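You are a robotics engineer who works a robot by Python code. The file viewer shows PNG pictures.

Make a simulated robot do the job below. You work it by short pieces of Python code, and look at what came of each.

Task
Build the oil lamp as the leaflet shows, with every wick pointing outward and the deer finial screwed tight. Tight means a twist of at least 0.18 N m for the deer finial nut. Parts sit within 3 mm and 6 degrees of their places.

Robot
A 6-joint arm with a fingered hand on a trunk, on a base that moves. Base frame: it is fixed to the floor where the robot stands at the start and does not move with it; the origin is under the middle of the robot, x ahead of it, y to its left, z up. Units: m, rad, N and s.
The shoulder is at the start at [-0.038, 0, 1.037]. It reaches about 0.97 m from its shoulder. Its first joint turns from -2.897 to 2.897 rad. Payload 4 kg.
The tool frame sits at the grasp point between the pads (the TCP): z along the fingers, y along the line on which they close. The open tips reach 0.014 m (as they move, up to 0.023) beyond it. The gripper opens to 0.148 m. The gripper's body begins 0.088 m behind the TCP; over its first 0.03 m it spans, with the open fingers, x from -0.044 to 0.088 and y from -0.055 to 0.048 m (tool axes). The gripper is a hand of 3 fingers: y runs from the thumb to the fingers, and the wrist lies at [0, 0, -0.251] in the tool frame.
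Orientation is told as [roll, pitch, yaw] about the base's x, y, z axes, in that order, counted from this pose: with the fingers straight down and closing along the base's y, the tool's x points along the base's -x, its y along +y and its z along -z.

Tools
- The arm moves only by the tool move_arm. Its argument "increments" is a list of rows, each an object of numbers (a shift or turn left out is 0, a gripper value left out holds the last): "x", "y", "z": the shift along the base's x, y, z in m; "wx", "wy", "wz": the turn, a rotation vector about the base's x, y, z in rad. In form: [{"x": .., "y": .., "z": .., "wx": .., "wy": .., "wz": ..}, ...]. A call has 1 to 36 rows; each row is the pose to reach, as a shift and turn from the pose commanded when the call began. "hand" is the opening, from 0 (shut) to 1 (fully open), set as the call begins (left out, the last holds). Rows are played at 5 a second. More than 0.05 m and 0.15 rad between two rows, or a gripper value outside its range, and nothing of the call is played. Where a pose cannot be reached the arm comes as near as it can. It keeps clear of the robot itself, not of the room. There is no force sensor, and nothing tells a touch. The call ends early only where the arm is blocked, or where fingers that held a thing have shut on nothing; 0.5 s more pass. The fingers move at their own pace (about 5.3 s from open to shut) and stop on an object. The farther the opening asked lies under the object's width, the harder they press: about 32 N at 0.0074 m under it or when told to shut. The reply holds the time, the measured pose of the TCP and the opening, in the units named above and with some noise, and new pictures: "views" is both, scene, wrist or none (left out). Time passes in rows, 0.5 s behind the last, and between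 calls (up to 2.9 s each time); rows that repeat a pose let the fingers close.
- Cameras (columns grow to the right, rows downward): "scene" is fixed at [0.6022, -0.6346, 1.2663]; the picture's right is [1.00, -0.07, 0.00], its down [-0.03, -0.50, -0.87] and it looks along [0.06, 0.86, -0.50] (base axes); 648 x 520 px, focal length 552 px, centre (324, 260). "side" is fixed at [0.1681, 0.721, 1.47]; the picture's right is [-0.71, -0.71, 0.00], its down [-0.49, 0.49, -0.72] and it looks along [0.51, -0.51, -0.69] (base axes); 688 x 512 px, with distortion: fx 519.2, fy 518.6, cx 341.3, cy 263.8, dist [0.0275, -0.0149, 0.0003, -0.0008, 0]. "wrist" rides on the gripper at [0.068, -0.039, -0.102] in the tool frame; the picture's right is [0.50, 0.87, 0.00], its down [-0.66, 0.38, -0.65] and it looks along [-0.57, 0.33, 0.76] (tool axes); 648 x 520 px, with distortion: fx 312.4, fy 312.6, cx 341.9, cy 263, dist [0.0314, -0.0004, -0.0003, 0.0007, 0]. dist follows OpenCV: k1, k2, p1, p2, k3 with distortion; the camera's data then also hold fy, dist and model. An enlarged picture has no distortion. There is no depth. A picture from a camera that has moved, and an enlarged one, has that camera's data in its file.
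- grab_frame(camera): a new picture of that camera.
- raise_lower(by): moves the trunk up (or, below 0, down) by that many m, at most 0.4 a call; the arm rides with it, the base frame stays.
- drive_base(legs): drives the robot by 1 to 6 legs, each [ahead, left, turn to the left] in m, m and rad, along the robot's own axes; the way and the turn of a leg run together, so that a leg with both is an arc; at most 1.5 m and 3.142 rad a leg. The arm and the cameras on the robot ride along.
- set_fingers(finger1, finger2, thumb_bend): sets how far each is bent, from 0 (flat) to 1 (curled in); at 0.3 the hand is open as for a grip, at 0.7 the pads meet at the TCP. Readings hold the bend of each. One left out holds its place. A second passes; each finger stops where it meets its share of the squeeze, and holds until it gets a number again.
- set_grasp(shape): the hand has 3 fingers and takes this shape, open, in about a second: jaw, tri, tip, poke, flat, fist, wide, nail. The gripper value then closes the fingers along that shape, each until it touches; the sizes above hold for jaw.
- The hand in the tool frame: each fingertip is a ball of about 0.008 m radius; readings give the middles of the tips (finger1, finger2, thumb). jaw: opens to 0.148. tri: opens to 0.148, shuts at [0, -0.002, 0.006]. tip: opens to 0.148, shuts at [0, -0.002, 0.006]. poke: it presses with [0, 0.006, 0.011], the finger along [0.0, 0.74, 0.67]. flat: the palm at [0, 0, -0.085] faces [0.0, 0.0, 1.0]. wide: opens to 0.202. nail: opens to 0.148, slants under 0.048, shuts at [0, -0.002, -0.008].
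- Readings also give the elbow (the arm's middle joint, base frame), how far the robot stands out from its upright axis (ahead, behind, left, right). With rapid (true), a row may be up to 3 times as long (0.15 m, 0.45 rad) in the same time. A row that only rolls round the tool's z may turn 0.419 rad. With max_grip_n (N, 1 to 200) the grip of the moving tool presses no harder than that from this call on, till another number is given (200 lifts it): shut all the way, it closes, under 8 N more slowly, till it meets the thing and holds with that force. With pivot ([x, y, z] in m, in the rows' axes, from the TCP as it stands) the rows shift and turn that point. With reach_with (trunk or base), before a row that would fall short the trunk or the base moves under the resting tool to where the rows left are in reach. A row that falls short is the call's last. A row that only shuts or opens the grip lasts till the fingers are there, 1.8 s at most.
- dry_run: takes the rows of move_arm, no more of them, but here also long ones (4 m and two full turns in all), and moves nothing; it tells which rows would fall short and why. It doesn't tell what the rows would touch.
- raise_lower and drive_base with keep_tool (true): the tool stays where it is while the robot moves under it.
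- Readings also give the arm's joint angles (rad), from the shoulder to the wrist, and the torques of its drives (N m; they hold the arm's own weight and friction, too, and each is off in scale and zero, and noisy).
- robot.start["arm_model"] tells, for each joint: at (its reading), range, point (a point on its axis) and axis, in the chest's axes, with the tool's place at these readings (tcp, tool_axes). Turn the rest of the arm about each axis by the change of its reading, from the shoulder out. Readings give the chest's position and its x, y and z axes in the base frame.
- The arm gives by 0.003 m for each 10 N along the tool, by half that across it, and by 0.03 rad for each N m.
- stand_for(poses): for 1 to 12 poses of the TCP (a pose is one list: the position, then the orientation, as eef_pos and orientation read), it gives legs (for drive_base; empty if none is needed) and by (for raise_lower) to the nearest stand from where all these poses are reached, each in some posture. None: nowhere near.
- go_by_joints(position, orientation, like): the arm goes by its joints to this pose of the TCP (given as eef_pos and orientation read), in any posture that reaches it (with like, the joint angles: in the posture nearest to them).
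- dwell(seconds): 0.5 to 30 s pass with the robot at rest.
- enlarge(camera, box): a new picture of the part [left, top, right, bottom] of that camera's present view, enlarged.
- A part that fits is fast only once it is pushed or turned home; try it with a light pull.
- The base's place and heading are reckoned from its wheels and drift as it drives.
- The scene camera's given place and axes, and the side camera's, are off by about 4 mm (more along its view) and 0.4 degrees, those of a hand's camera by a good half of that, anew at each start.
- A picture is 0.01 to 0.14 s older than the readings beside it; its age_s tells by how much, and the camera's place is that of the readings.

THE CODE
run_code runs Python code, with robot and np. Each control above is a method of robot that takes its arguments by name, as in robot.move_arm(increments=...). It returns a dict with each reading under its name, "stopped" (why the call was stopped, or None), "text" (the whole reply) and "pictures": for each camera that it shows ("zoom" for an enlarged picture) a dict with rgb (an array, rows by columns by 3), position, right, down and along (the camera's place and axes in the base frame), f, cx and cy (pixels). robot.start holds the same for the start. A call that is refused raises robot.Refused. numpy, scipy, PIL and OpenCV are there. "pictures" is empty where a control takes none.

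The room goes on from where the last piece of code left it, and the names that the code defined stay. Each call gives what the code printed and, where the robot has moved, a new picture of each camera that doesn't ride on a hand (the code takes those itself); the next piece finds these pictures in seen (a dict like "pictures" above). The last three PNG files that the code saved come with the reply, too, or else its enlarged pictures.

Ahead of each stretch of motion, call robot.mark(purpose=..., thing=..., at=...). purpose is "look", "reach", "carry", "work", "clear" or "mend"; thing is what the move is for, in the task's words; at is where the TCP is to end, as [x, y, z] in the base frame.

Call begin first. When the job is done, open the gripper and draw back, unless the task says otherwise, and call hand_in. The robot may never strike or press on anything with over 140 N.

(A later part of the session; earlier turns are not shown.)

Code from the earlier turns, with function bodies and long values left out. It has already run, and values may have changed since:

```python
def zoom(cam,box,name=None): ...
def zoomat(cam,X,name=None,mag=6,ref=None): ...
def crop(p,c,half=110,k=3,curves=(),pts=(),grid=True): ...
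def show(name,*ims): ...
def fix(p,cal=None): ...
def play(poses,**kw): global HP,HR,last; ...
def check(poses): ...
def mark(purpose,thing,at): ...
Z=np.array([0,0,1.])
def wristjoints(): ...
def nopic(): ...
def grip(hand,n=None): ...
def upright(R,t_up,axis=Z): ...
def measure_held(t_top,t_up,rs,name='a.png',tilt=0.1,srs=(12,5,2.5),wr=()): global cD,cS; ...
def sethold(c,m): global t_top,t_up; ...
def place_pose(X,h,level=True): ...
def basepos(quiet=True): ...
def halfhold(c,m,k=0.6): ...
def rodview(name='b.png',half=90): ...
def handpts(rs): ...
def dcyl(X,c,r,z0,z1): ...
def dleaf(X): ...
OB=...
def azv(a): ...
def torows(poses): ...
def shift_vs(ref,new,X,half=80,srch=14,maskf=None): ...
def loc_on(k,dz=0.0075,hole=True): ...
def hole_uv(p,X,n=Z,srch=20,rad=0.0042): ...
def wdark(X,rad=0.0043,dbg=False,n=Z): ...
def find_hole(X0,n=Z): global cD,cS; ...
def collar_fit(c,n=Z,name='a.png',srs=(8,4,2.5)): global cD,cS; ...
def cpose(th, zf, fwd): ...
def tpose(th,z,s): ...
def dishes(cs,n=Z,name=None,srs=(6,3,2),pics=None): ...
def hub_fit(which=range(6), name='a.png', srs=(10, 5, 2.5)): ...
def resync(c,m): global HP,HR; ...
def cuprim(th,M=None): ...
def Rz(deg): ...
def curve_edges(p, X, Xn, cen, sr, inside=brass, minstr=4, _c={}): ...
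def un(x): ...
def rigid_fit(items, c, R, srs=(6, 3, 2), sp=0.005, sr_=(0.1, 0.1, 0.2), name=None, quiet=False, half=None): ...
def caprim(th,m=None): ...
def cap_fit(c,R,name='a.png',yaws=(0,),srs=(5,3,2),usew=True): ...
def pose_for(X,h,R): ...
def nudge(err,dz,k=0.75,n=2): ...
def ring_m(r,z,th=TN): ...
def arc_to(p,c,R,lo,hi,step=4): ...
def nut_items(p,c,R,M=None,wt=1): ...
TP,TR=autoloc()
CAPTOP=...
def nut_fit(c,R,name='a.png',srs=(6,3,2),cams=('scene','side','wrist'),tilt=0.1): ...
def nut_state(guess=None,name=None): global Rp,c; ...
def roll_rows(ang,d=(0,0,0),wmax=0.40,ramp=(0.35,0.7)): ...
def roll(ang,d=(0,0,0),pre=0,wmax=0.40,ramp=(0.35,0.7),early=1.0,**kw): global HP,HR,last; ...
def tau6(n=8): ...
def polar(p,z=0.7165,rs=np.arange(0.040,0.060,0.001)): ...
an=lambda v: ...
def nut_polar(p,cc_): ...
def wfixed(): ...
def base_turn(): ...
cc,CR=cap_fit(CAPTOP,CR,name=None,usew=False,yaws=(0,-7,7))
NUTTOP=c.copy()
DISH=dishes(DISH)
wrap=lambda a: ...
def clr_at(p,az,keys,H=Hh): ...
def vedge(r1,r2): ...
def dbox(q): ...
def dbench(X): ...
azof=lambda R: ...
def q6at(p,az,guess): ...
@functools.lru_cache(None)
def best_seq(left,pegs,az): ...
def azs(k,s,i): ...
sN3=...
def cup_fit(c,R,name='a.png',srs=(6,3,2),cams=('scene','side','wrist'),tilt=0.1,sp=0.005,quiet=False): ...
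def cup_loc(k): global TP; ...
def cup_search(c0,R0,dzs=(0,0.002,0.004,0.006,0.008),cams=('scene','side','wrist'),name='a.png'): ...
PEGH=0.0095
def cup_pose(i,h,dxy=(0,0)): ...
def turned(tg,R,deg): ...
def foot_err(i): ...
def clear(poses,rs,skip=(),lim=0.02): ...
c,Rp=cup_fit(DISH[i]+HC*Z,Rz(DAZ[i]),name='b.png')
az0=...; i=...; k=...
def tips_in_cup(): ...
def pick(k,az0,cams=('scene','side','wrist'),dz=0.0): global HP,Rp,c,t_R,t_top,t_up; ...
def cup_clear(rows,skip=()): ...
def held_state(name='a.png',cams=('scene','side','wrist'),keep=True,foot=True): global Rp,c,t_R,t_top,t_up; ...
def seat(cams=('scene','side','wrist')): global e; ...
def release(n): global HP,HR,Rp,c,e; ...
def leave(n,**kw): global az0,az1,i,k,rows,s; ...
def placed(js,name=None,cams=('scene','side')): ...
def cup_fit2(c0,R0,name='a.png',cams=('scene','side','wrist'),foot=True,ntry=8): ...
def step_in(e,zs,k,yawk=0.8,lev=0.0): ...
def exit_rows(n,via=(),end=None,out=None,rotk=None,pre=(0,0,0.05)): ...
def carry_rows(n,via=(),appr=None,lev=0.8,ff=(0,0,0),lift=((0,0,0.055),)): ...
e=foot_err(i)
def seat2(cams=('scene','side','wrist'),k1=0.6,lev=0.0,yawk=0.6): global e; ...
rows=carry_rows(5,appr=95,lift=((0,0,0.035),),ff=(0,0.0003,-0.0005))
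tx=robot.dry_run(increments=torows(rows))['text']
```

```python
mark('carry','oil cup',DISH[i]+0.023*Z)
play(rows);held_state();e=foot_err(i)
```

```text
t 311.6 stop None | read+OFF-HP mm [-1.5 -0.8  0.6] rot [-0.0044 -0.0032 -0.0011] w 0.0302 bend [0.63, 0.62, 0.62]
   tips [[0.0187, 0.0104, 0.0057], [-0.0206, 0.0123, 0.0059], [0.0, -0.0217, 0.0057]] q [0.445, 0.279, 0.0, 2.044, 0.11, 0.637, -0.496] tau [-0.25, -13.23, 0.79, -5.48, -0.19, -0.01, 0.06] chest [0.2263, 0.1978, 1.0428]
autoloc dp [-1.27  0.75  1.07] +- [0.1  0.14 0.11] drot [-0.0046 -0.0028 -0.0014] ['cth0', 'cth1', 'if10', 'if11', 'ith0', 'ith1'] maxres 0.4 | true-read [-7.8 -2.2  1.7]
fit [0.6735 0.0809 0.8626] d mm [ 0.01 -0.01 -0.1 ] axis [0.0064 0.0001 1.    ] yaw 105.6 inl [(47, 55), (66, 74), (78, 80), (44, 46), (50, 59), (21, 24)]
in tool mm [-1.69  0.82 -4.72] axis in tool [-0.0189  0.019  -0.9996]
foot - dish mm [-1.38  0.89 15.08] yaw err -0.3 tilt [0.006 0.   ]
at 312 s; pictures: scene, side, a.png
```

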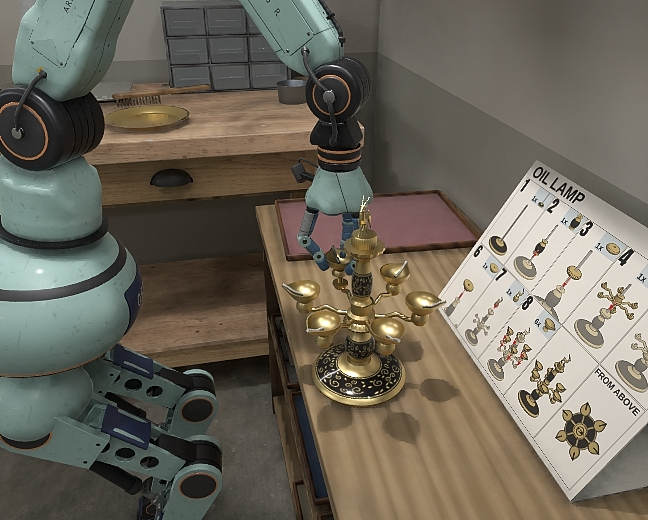

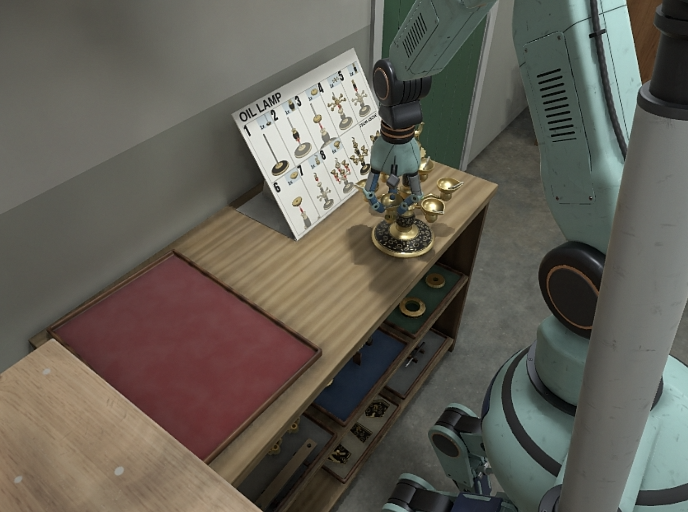

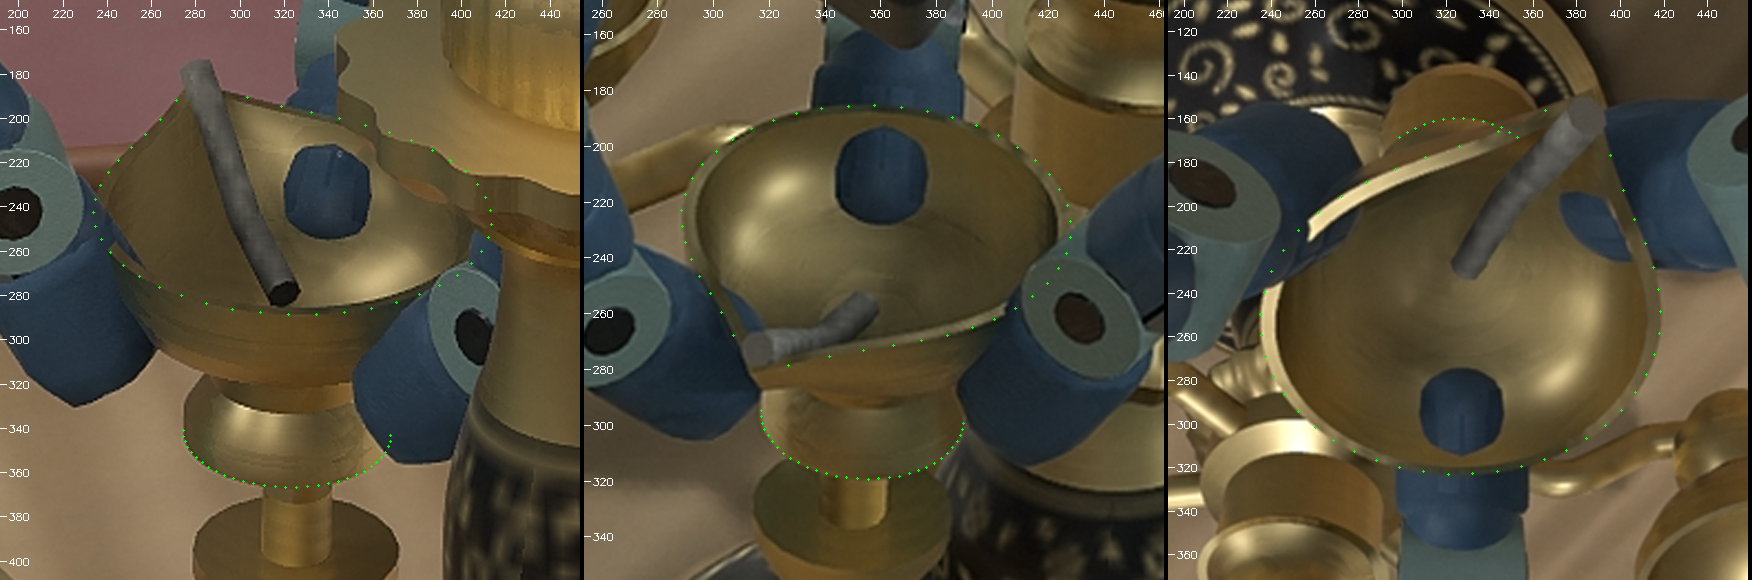

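```python
h=e[2]-PEGH-0.002;step_in(e,(h/2,h),0.65)
held_state();e=foot_err(i)
seat2(k1=0.5)
```

```text
t 312.4 stop None | read+OFF-HP mm [0.  1.4 0.5] rot [-0.0044 -0.0032 -0.005 ] w 0.0302 bend [0.63, 0.62, 0.62]
   tips [[0.0187, 0.0104, 0.0057], [-0.0206, 0.0123, 0.0059], [0.0, -0.0217, 0.0057]] q [0.445, 0.29, 0.0, 2.04, 0.11, 0.63, -0.496] tau [0.15, -13.58, 0.89, -5.06, -0.03, -0.15, 0.01] chest [0.2263, 0.1978, 1.0428]
autoloc dp [-0.6   1.18  1.41] +- [0.1  0.14 0.11] drot [-0.0046 -0.0029 -0.0054] ['cth0', 'cth1', 'if10', 'if11', 'ith0', 'ith1'] maxres 0.5 | true-read [-8.6 -3.9  2.1]
fit [0.6751 0.0808 0.8593] d mm [ 0.05 -0.01 -0.13] axis [ 0.0056 -0.0011  1.    ] yaw 105.7 inl [(44, 49), (67, 72), (73, 77), (46, 50), (57, 61), (19, 20)]
in tool mm [-1.67  0.87 -4.69] axis in tool [-0.02    0.018  -0.9996]
foot - dish mm [ 0.25  0.8  11.81] yaw err -0.2 tilt [ 0.006 -0.001]
t 313.4 stop None | read+OFF-HP mm [-0.2 -0.1  0.2] rot [-0.0047 -0.0012 -0.0069] w 0.0302 bend [0.63, 0.62, 0.62]
   tips [[0.0181, 0.0104, 0.0054], [-0.0206, 0.0123, 0.0059], [0.0, -0.0217, 0.0057]] q [0.443, 0.305, 0.0, 2.042, 0.113, 0.613, -0.497] tau [0.43, -14.07, 0.99, -4.76, 0.05, -0.06, -0.02] chest [0.2264, 0.1977, 1.0428]
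autoloc dp [-0.42  1.58  1.04] +- [0.1  0.14 0.11] drot [-0.005  -0.0007 -0.0069] ['cth0', 'cth1', 'if10', 'if11', 'ith0', 'ith1'] maxres 0.6 | true-read [-8.2 -2.   2. ]
fit [0.6752 0.0807 0.8519] d mm [ 0.04 -0.01 -0.16] axis [0.0214 0.0027 0.9998] yaw 105.3 inl [(57, 64), (61, 67), (73, 75), (55, 56), (61, 61), (24, 25)]
in tool mm [-1.74  0.88 -4.98] axis in tool [-0.0185  0.032  -0.9993]
foot - dish mm [-0.12  0.62  4.43] yaw err -0.6 tilt [0.021 0.003]
t 314.2 stop None | read+OFF-HP mm [-0.1  1.6 -0.4] rot [-0.0078 -0.0007 -0.0018] w 0.0303 bend [0.63, 0.62, 0.62]
   tips [[0.0181, 0.0104, 0.0054], [-0.0206, 0.0123, 0.0059], [0.0, -0.0217, 0.0057]] q [0.443, 0.314, 0.0, 2.046, 0.115, 0.6, -0.51] tau [0.43, -13.76, 0.8, -4.63, -0.06, -0.09, 0.02] chest [0.2263, 0.1978, 1.0428]
autoloc dp [-0.3  1.4  1.4] +- [0.1  0.14 0.12] drot [-0.0077 -0.0007 -0.0023] ['cth0', 'cth1', 'if10', 'if11', 'ith0', 'ith1'] maxres 1.3 | true-read [-8.2 -3.9  3. ]
fit [0.6753 0.0804 0.8477] d mm [ 0.02 -0.02 -0.04] axis [ 0.0143 -0.0059  0.9999] yaw 105.7 inl [(61, 65), (69, 74), (72, 74), (27, 50), (36, 46), (3, 12)]
in tool mm [-1.76  0.82 -5.21] axis in tool [-0.0288  0.0232 -0.9993]
foot - dish mm [0.18 0.51 0.18] yaw err -0.2 tilt [ 0.014 -0.006]
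at 314 s; pictures: scene, side, a.png
```

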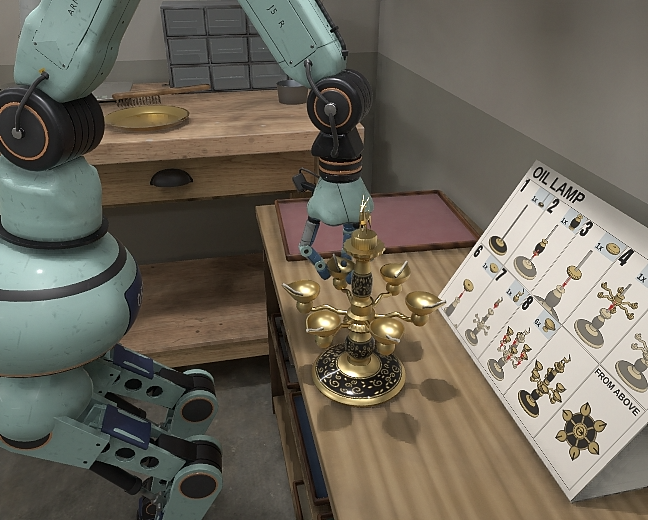

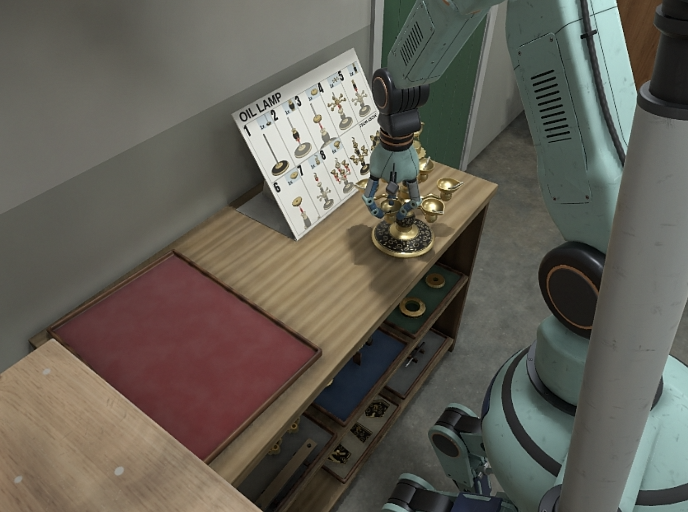

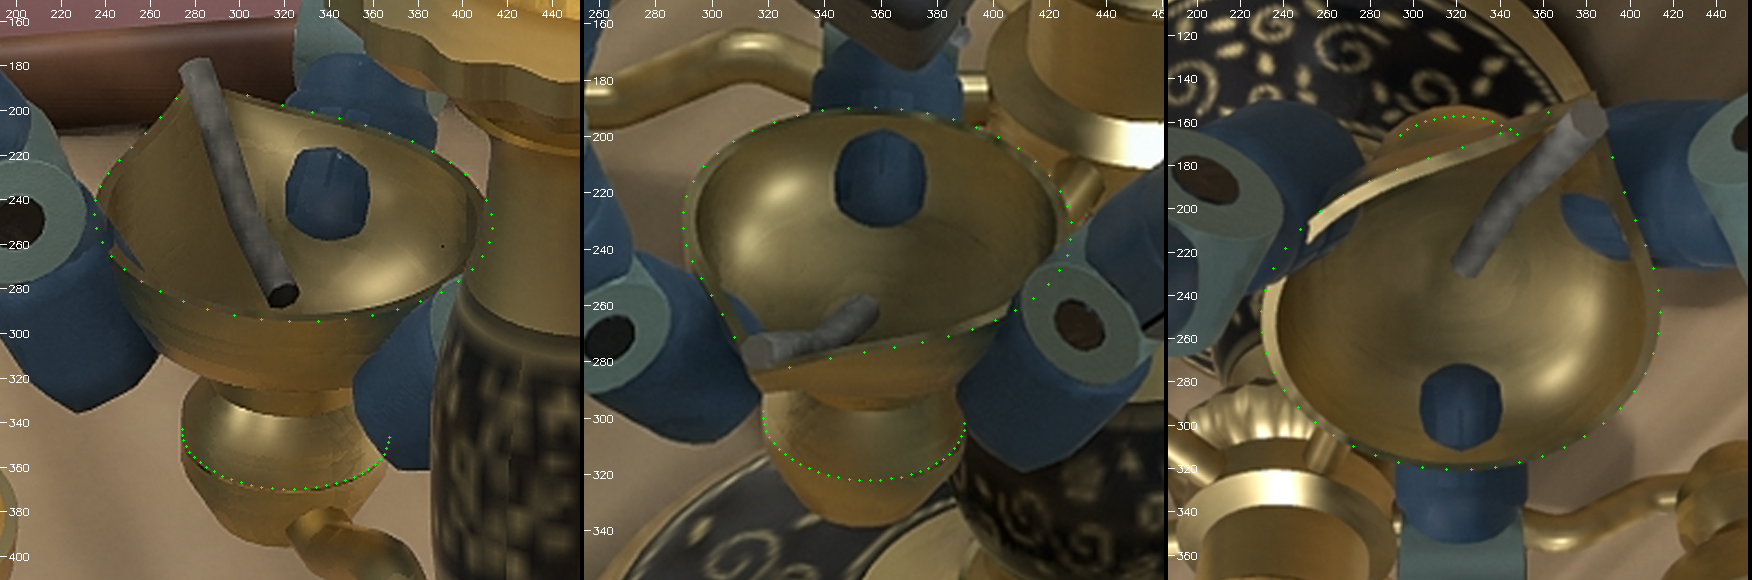

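```python
END=np.array([0.66,0.30,0.93])
if release(5):
    mark('clear','oil lamp',END)
    leave(5,end=END,out=100)
```

```text
t 315.3 stop None | read+OFF-HP mm [-0.2  1.6 -0.4] rot [-0.0054 -0.0034 -0.0057] w 0.0572 bend [0.55, 0.55, 0.54]
   tips [[0.0317, 0.0177, 0.0062], [-0.031, 0.0178, 0.0061], [-0.0003, -0.0363, 0.0056]] q [0.443, 0.314, 0.0, 2.046, 0.115, 0.6, -0.51] tau [0.34, -13.81, 0.72, -4.83, -0.06, -0.03, 0.03] chest [0.2263, 0.1978, 1.0428]
autoloc dp [-0.41  1.32  1.35] +- [0.1  0.14 0.11] drot [-0.0056 -0.003  -0.006 ] ['cth0', 'cth1', 'if10', 'if11', 'ith0', 'ith1'] maxres 0.5 | true-read [-8.2 -4.   3. ]
fit [0.675  0.0803 0.8477] d mm [-0.   -0.    0.01] axis [ 0.0001 -0.0004  1.    ] yaw 106.0 inl [(67, 70), (78, 81), (76, 80)]
foot - dish mm [0.28 0.32 0.18] yaw err 0.1 tilt [ 0. -0.]
13 rows; qmin [-0.0799  0.1079  2.0198 -0.0198  0.6054 -0.6354  0.    ] qmax [ 0.4498  0.3106  2.0708  0.1174  0.8296 -0.0359  0.    ]
clear mm {'hubL': ((17.0), 0, 19), 'slim1': ((11.4), 0, 24), 'slim2': ((13.7), 0, 24), 'slim3': ((15.8), 0, 24), 'slim4': ((15.5), 2, 24), 'cap1': ((10.4), 2, 24), 'cap2': ((5.5), 2, 26), 'nut': ((18.2), 2, 26), 'deerL': ((19.7), 2, 57), 'cupL2': ((18.1), 1, 19), 'arm30': ((15.2), 0, 15), 'arm31': ((10.2), 0, 15), 'arm32': ((7.2), 0, 15), 'arm33': ((7.0), 0, 15), 'arm34': ((9.6), 0, 15), 'cupL3': ((2.9), 0, 15), 'spL3': ((4.0), 2, 0)}
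t 318.2 stop None | read+OFF-HP mm [-0.3  1.9 -1. ] rot [ 0.0003 -0.001  -0.0024] w 0.0575 bend [0.55, 0.55, 0.54]
   tips [[0.0317, 0.0177, 0.0062], [-0.0316, 0.0178, 0.0062], [-0.0003, -0.0363, 0.0056]] q [-0.082, 0.11, 0.0, 2.023, -0.017, 0.826, -0.033] tau [-0.39, -12.15, 0.67, -5.82, 0.02, -0.05, 0.01] chest [0.2263, 0.1979, 1.0428]
fit [0.6755 0.0897 0.8426] d mm [ 0.81  9.65 -4.93] axis [-0.0203  0.005   0.9998] yaw 105.9 inl [(77, 87)]
at 318 s; pictures: scene, side, b.png, a.png
```

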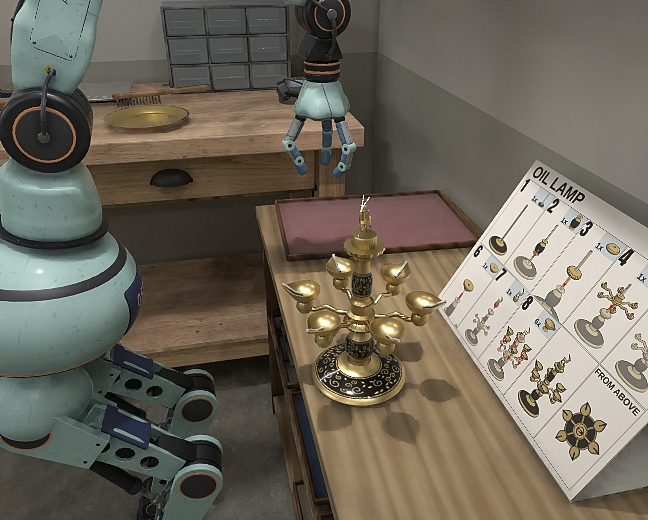

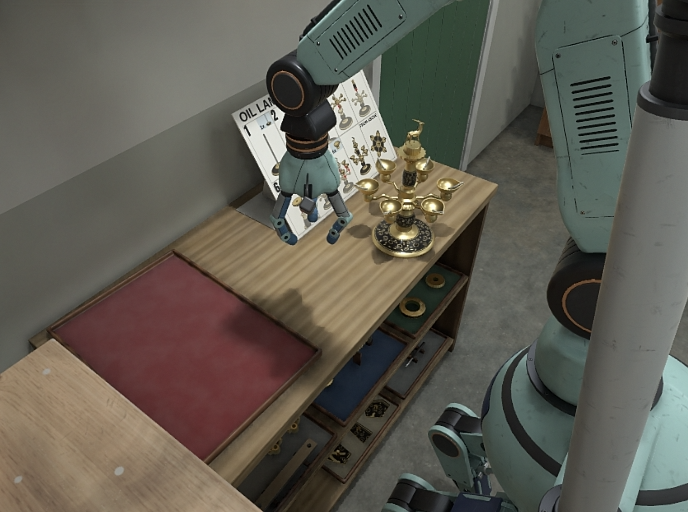

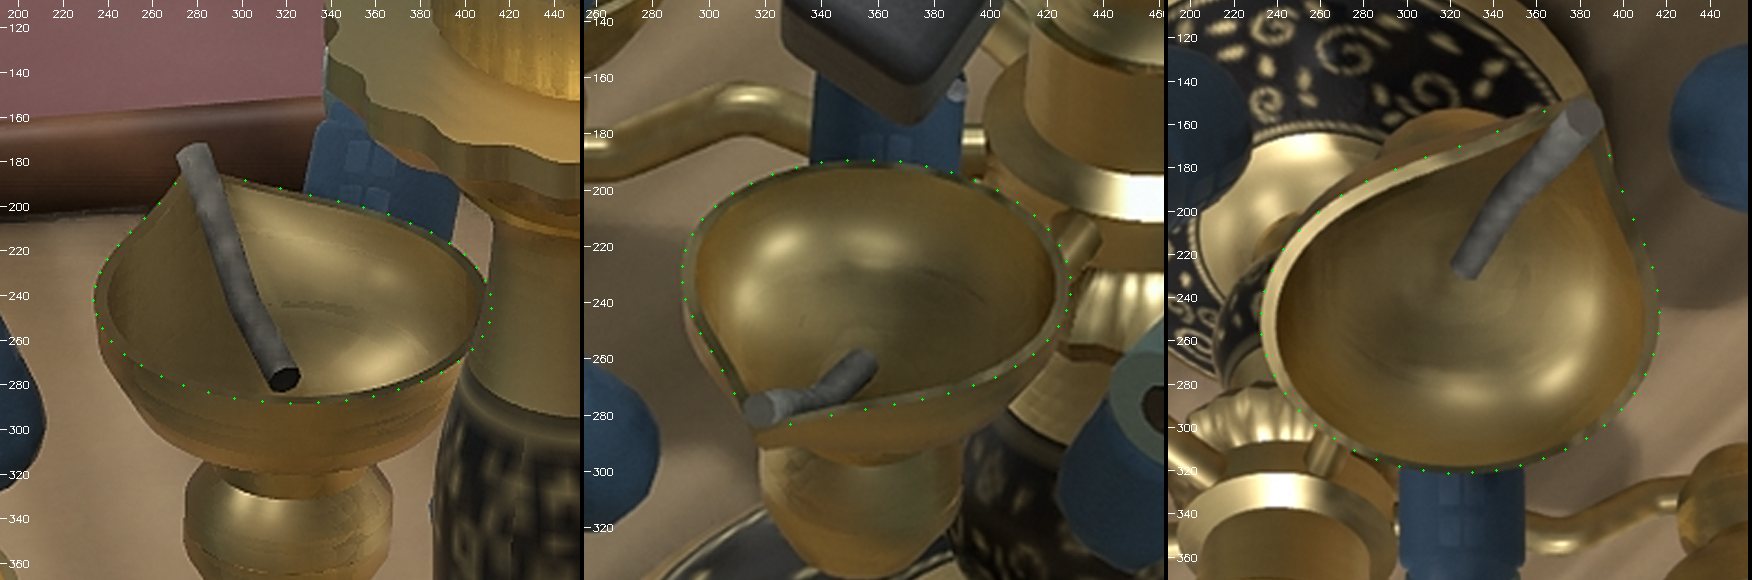

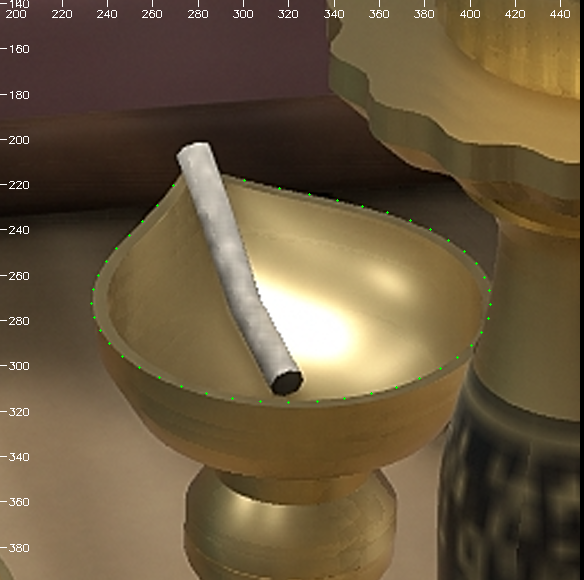

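```python
placed(range(6))
cn,Rn=nut_fit(NUTTOP,np.eye(3),name=None,cams=('scene','side'))
cc,CR=cap_fit(CAPTOP,CR,name=None,usew=False)
base_turn()
sN4=fix(zoomat('scene',NUTTOP+0.02*Z))
a=zoom('scene',[225,185,505,410]);b=zoom('side',[310,112,510,261]);l=zoom('scene',[495,340,645,470])
show('a.png',a['rgb'],b['rgb']);show('b.png',l['rgb'],crop(sN3,NUTTOP+0.01*Z,150,1.6),crop(sN4,NUTTOP+0.01*Z,150,1.6))
```

```text
fit [ 0.7189 -0.0772  0.8474] d mm [-0.   -0.    0.01] axis [ 0.0025 -0.003   1.    ] yaw -72.7 inl [(81, 84), (58, 66)]
  peg 0 off mm [-0.49 -0.14  0.12] yaw err 1.4 tilt deg 0.22
fit [ 0.7764 -0.0188  0.8475] d mm [-0.  0.  0.] axis [ 0.0005 -0.001   1.    ] yaw -15.1 inl [(85, 86), (81, 85)]
  peg 1 off mm [ 0.29 -0.3   0.1 ] yaw err -0.9 tilt deg 0.06
fit [0.754  0.0597 0.8476] d mm [-0. -0. -0.] axis [-0.0008 -0.001   1.    ] yaw 45.8 inl [(85, 86), (82, 82)]
  peg 2 off mm [ 0.19 -0.28  0.14] yaw err -0.0 tilt deg 0.07
fit [0.675  0.0805 0.8476] d mm [0.   0.01 0.  ] axis [ 0.0008 -0.002   1.    ] yaw 106.3 inl [(79, 81), (85, 85)]
  peg 3 off mm [0.28 0.48 0.11] yaw err 0.5 tilt deg 0.12
fit [0.6182 0.0216 0.8476] d mm [-0.  0. -0.] axis [-0.0011 -0.001   1.    ] yaw 165.9 inl [(83, 84), (85, 86)]
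  peg 4 off mm [0.47 0.16 0.11] yaw err 0.1 tilt deg 0.08
fit [ 0.6404 -0.0568  0.8475] d mm [ 0.    0.01 -0.01] axis [ 0.0015 -0.0018  1.    ] yaw -134.0 inl [(82, 84), (73, 87)]
  peg 5 off mm [0.14 0.2  0.19] yaw err 0.2 tilt deg 0.14
fit [0.6968 0.0013 0.9409] d mm [0.05 0.1  0.07] axis [ 0.001  -0.0017  1.    ] yaw 0.0 inl [(21, 24), (33, 33), (26, 32), (9, 9), (10, 10), (25, 25), (32, 33), (29, 33), (10, 10), (8, 10)]
fit [0.6971 0.0015 0.924 ] d mm [-0.02  0.07 -0.22] axis [-0.0011 -0.0028  1.    ] yaw 7.2 inl [(140, 149), (136, 146)]
base turned deg 0.0 corr 0.91
at 318 s; pictures: a.png, b.png
```

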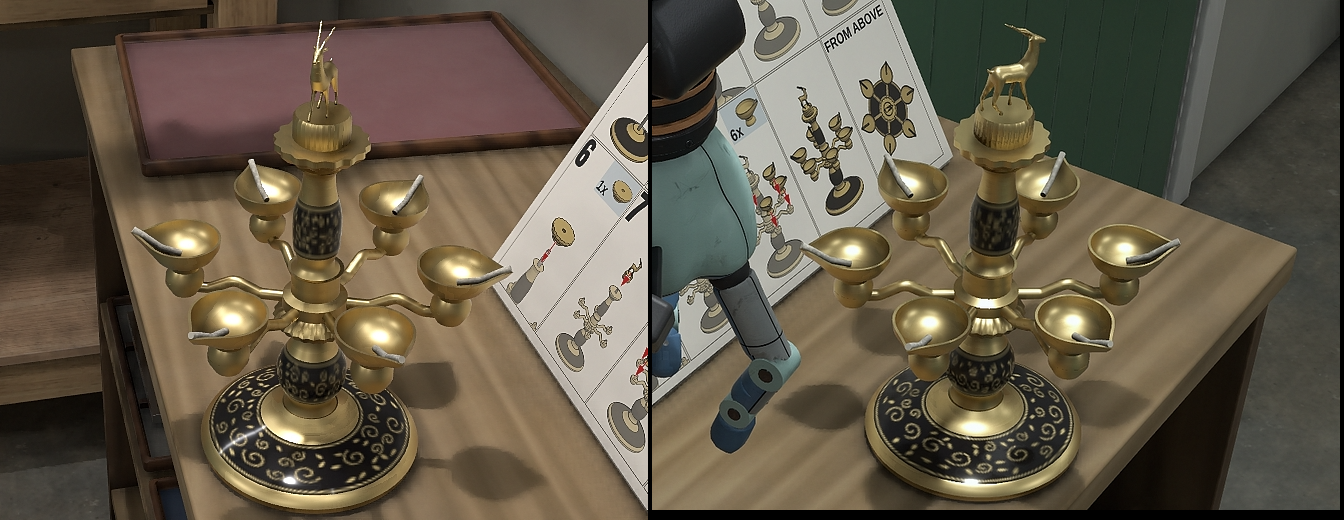

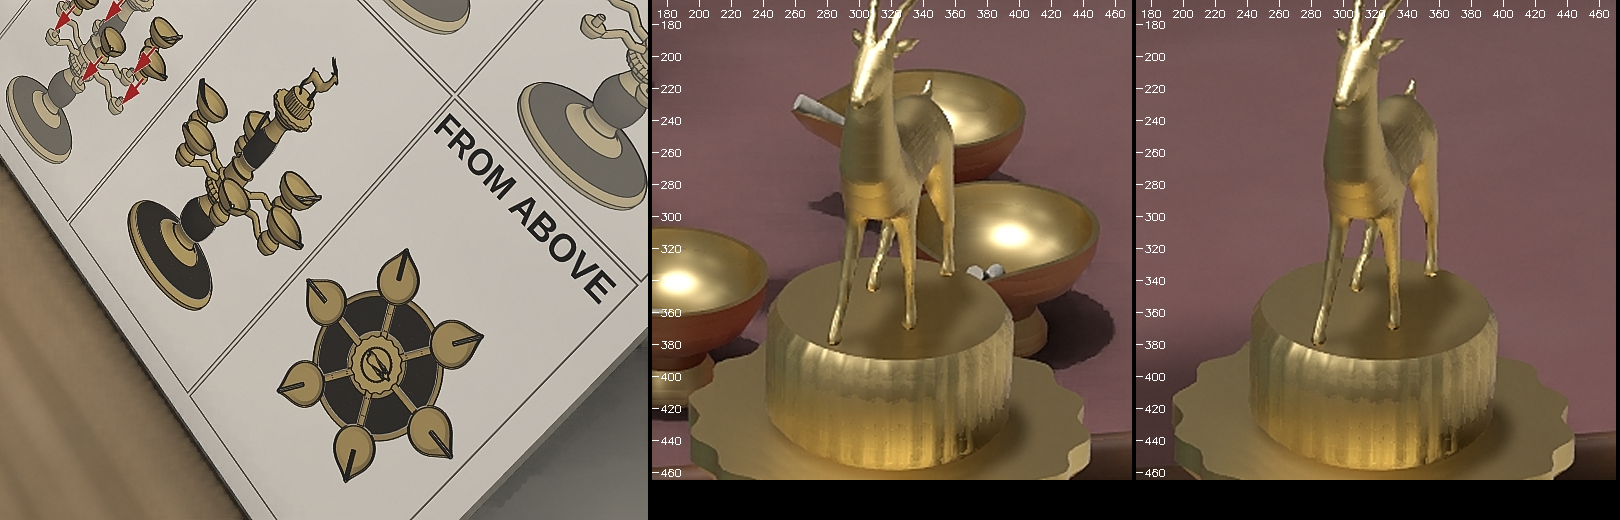

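Request:
hand_in()

```text
Handed in.
```

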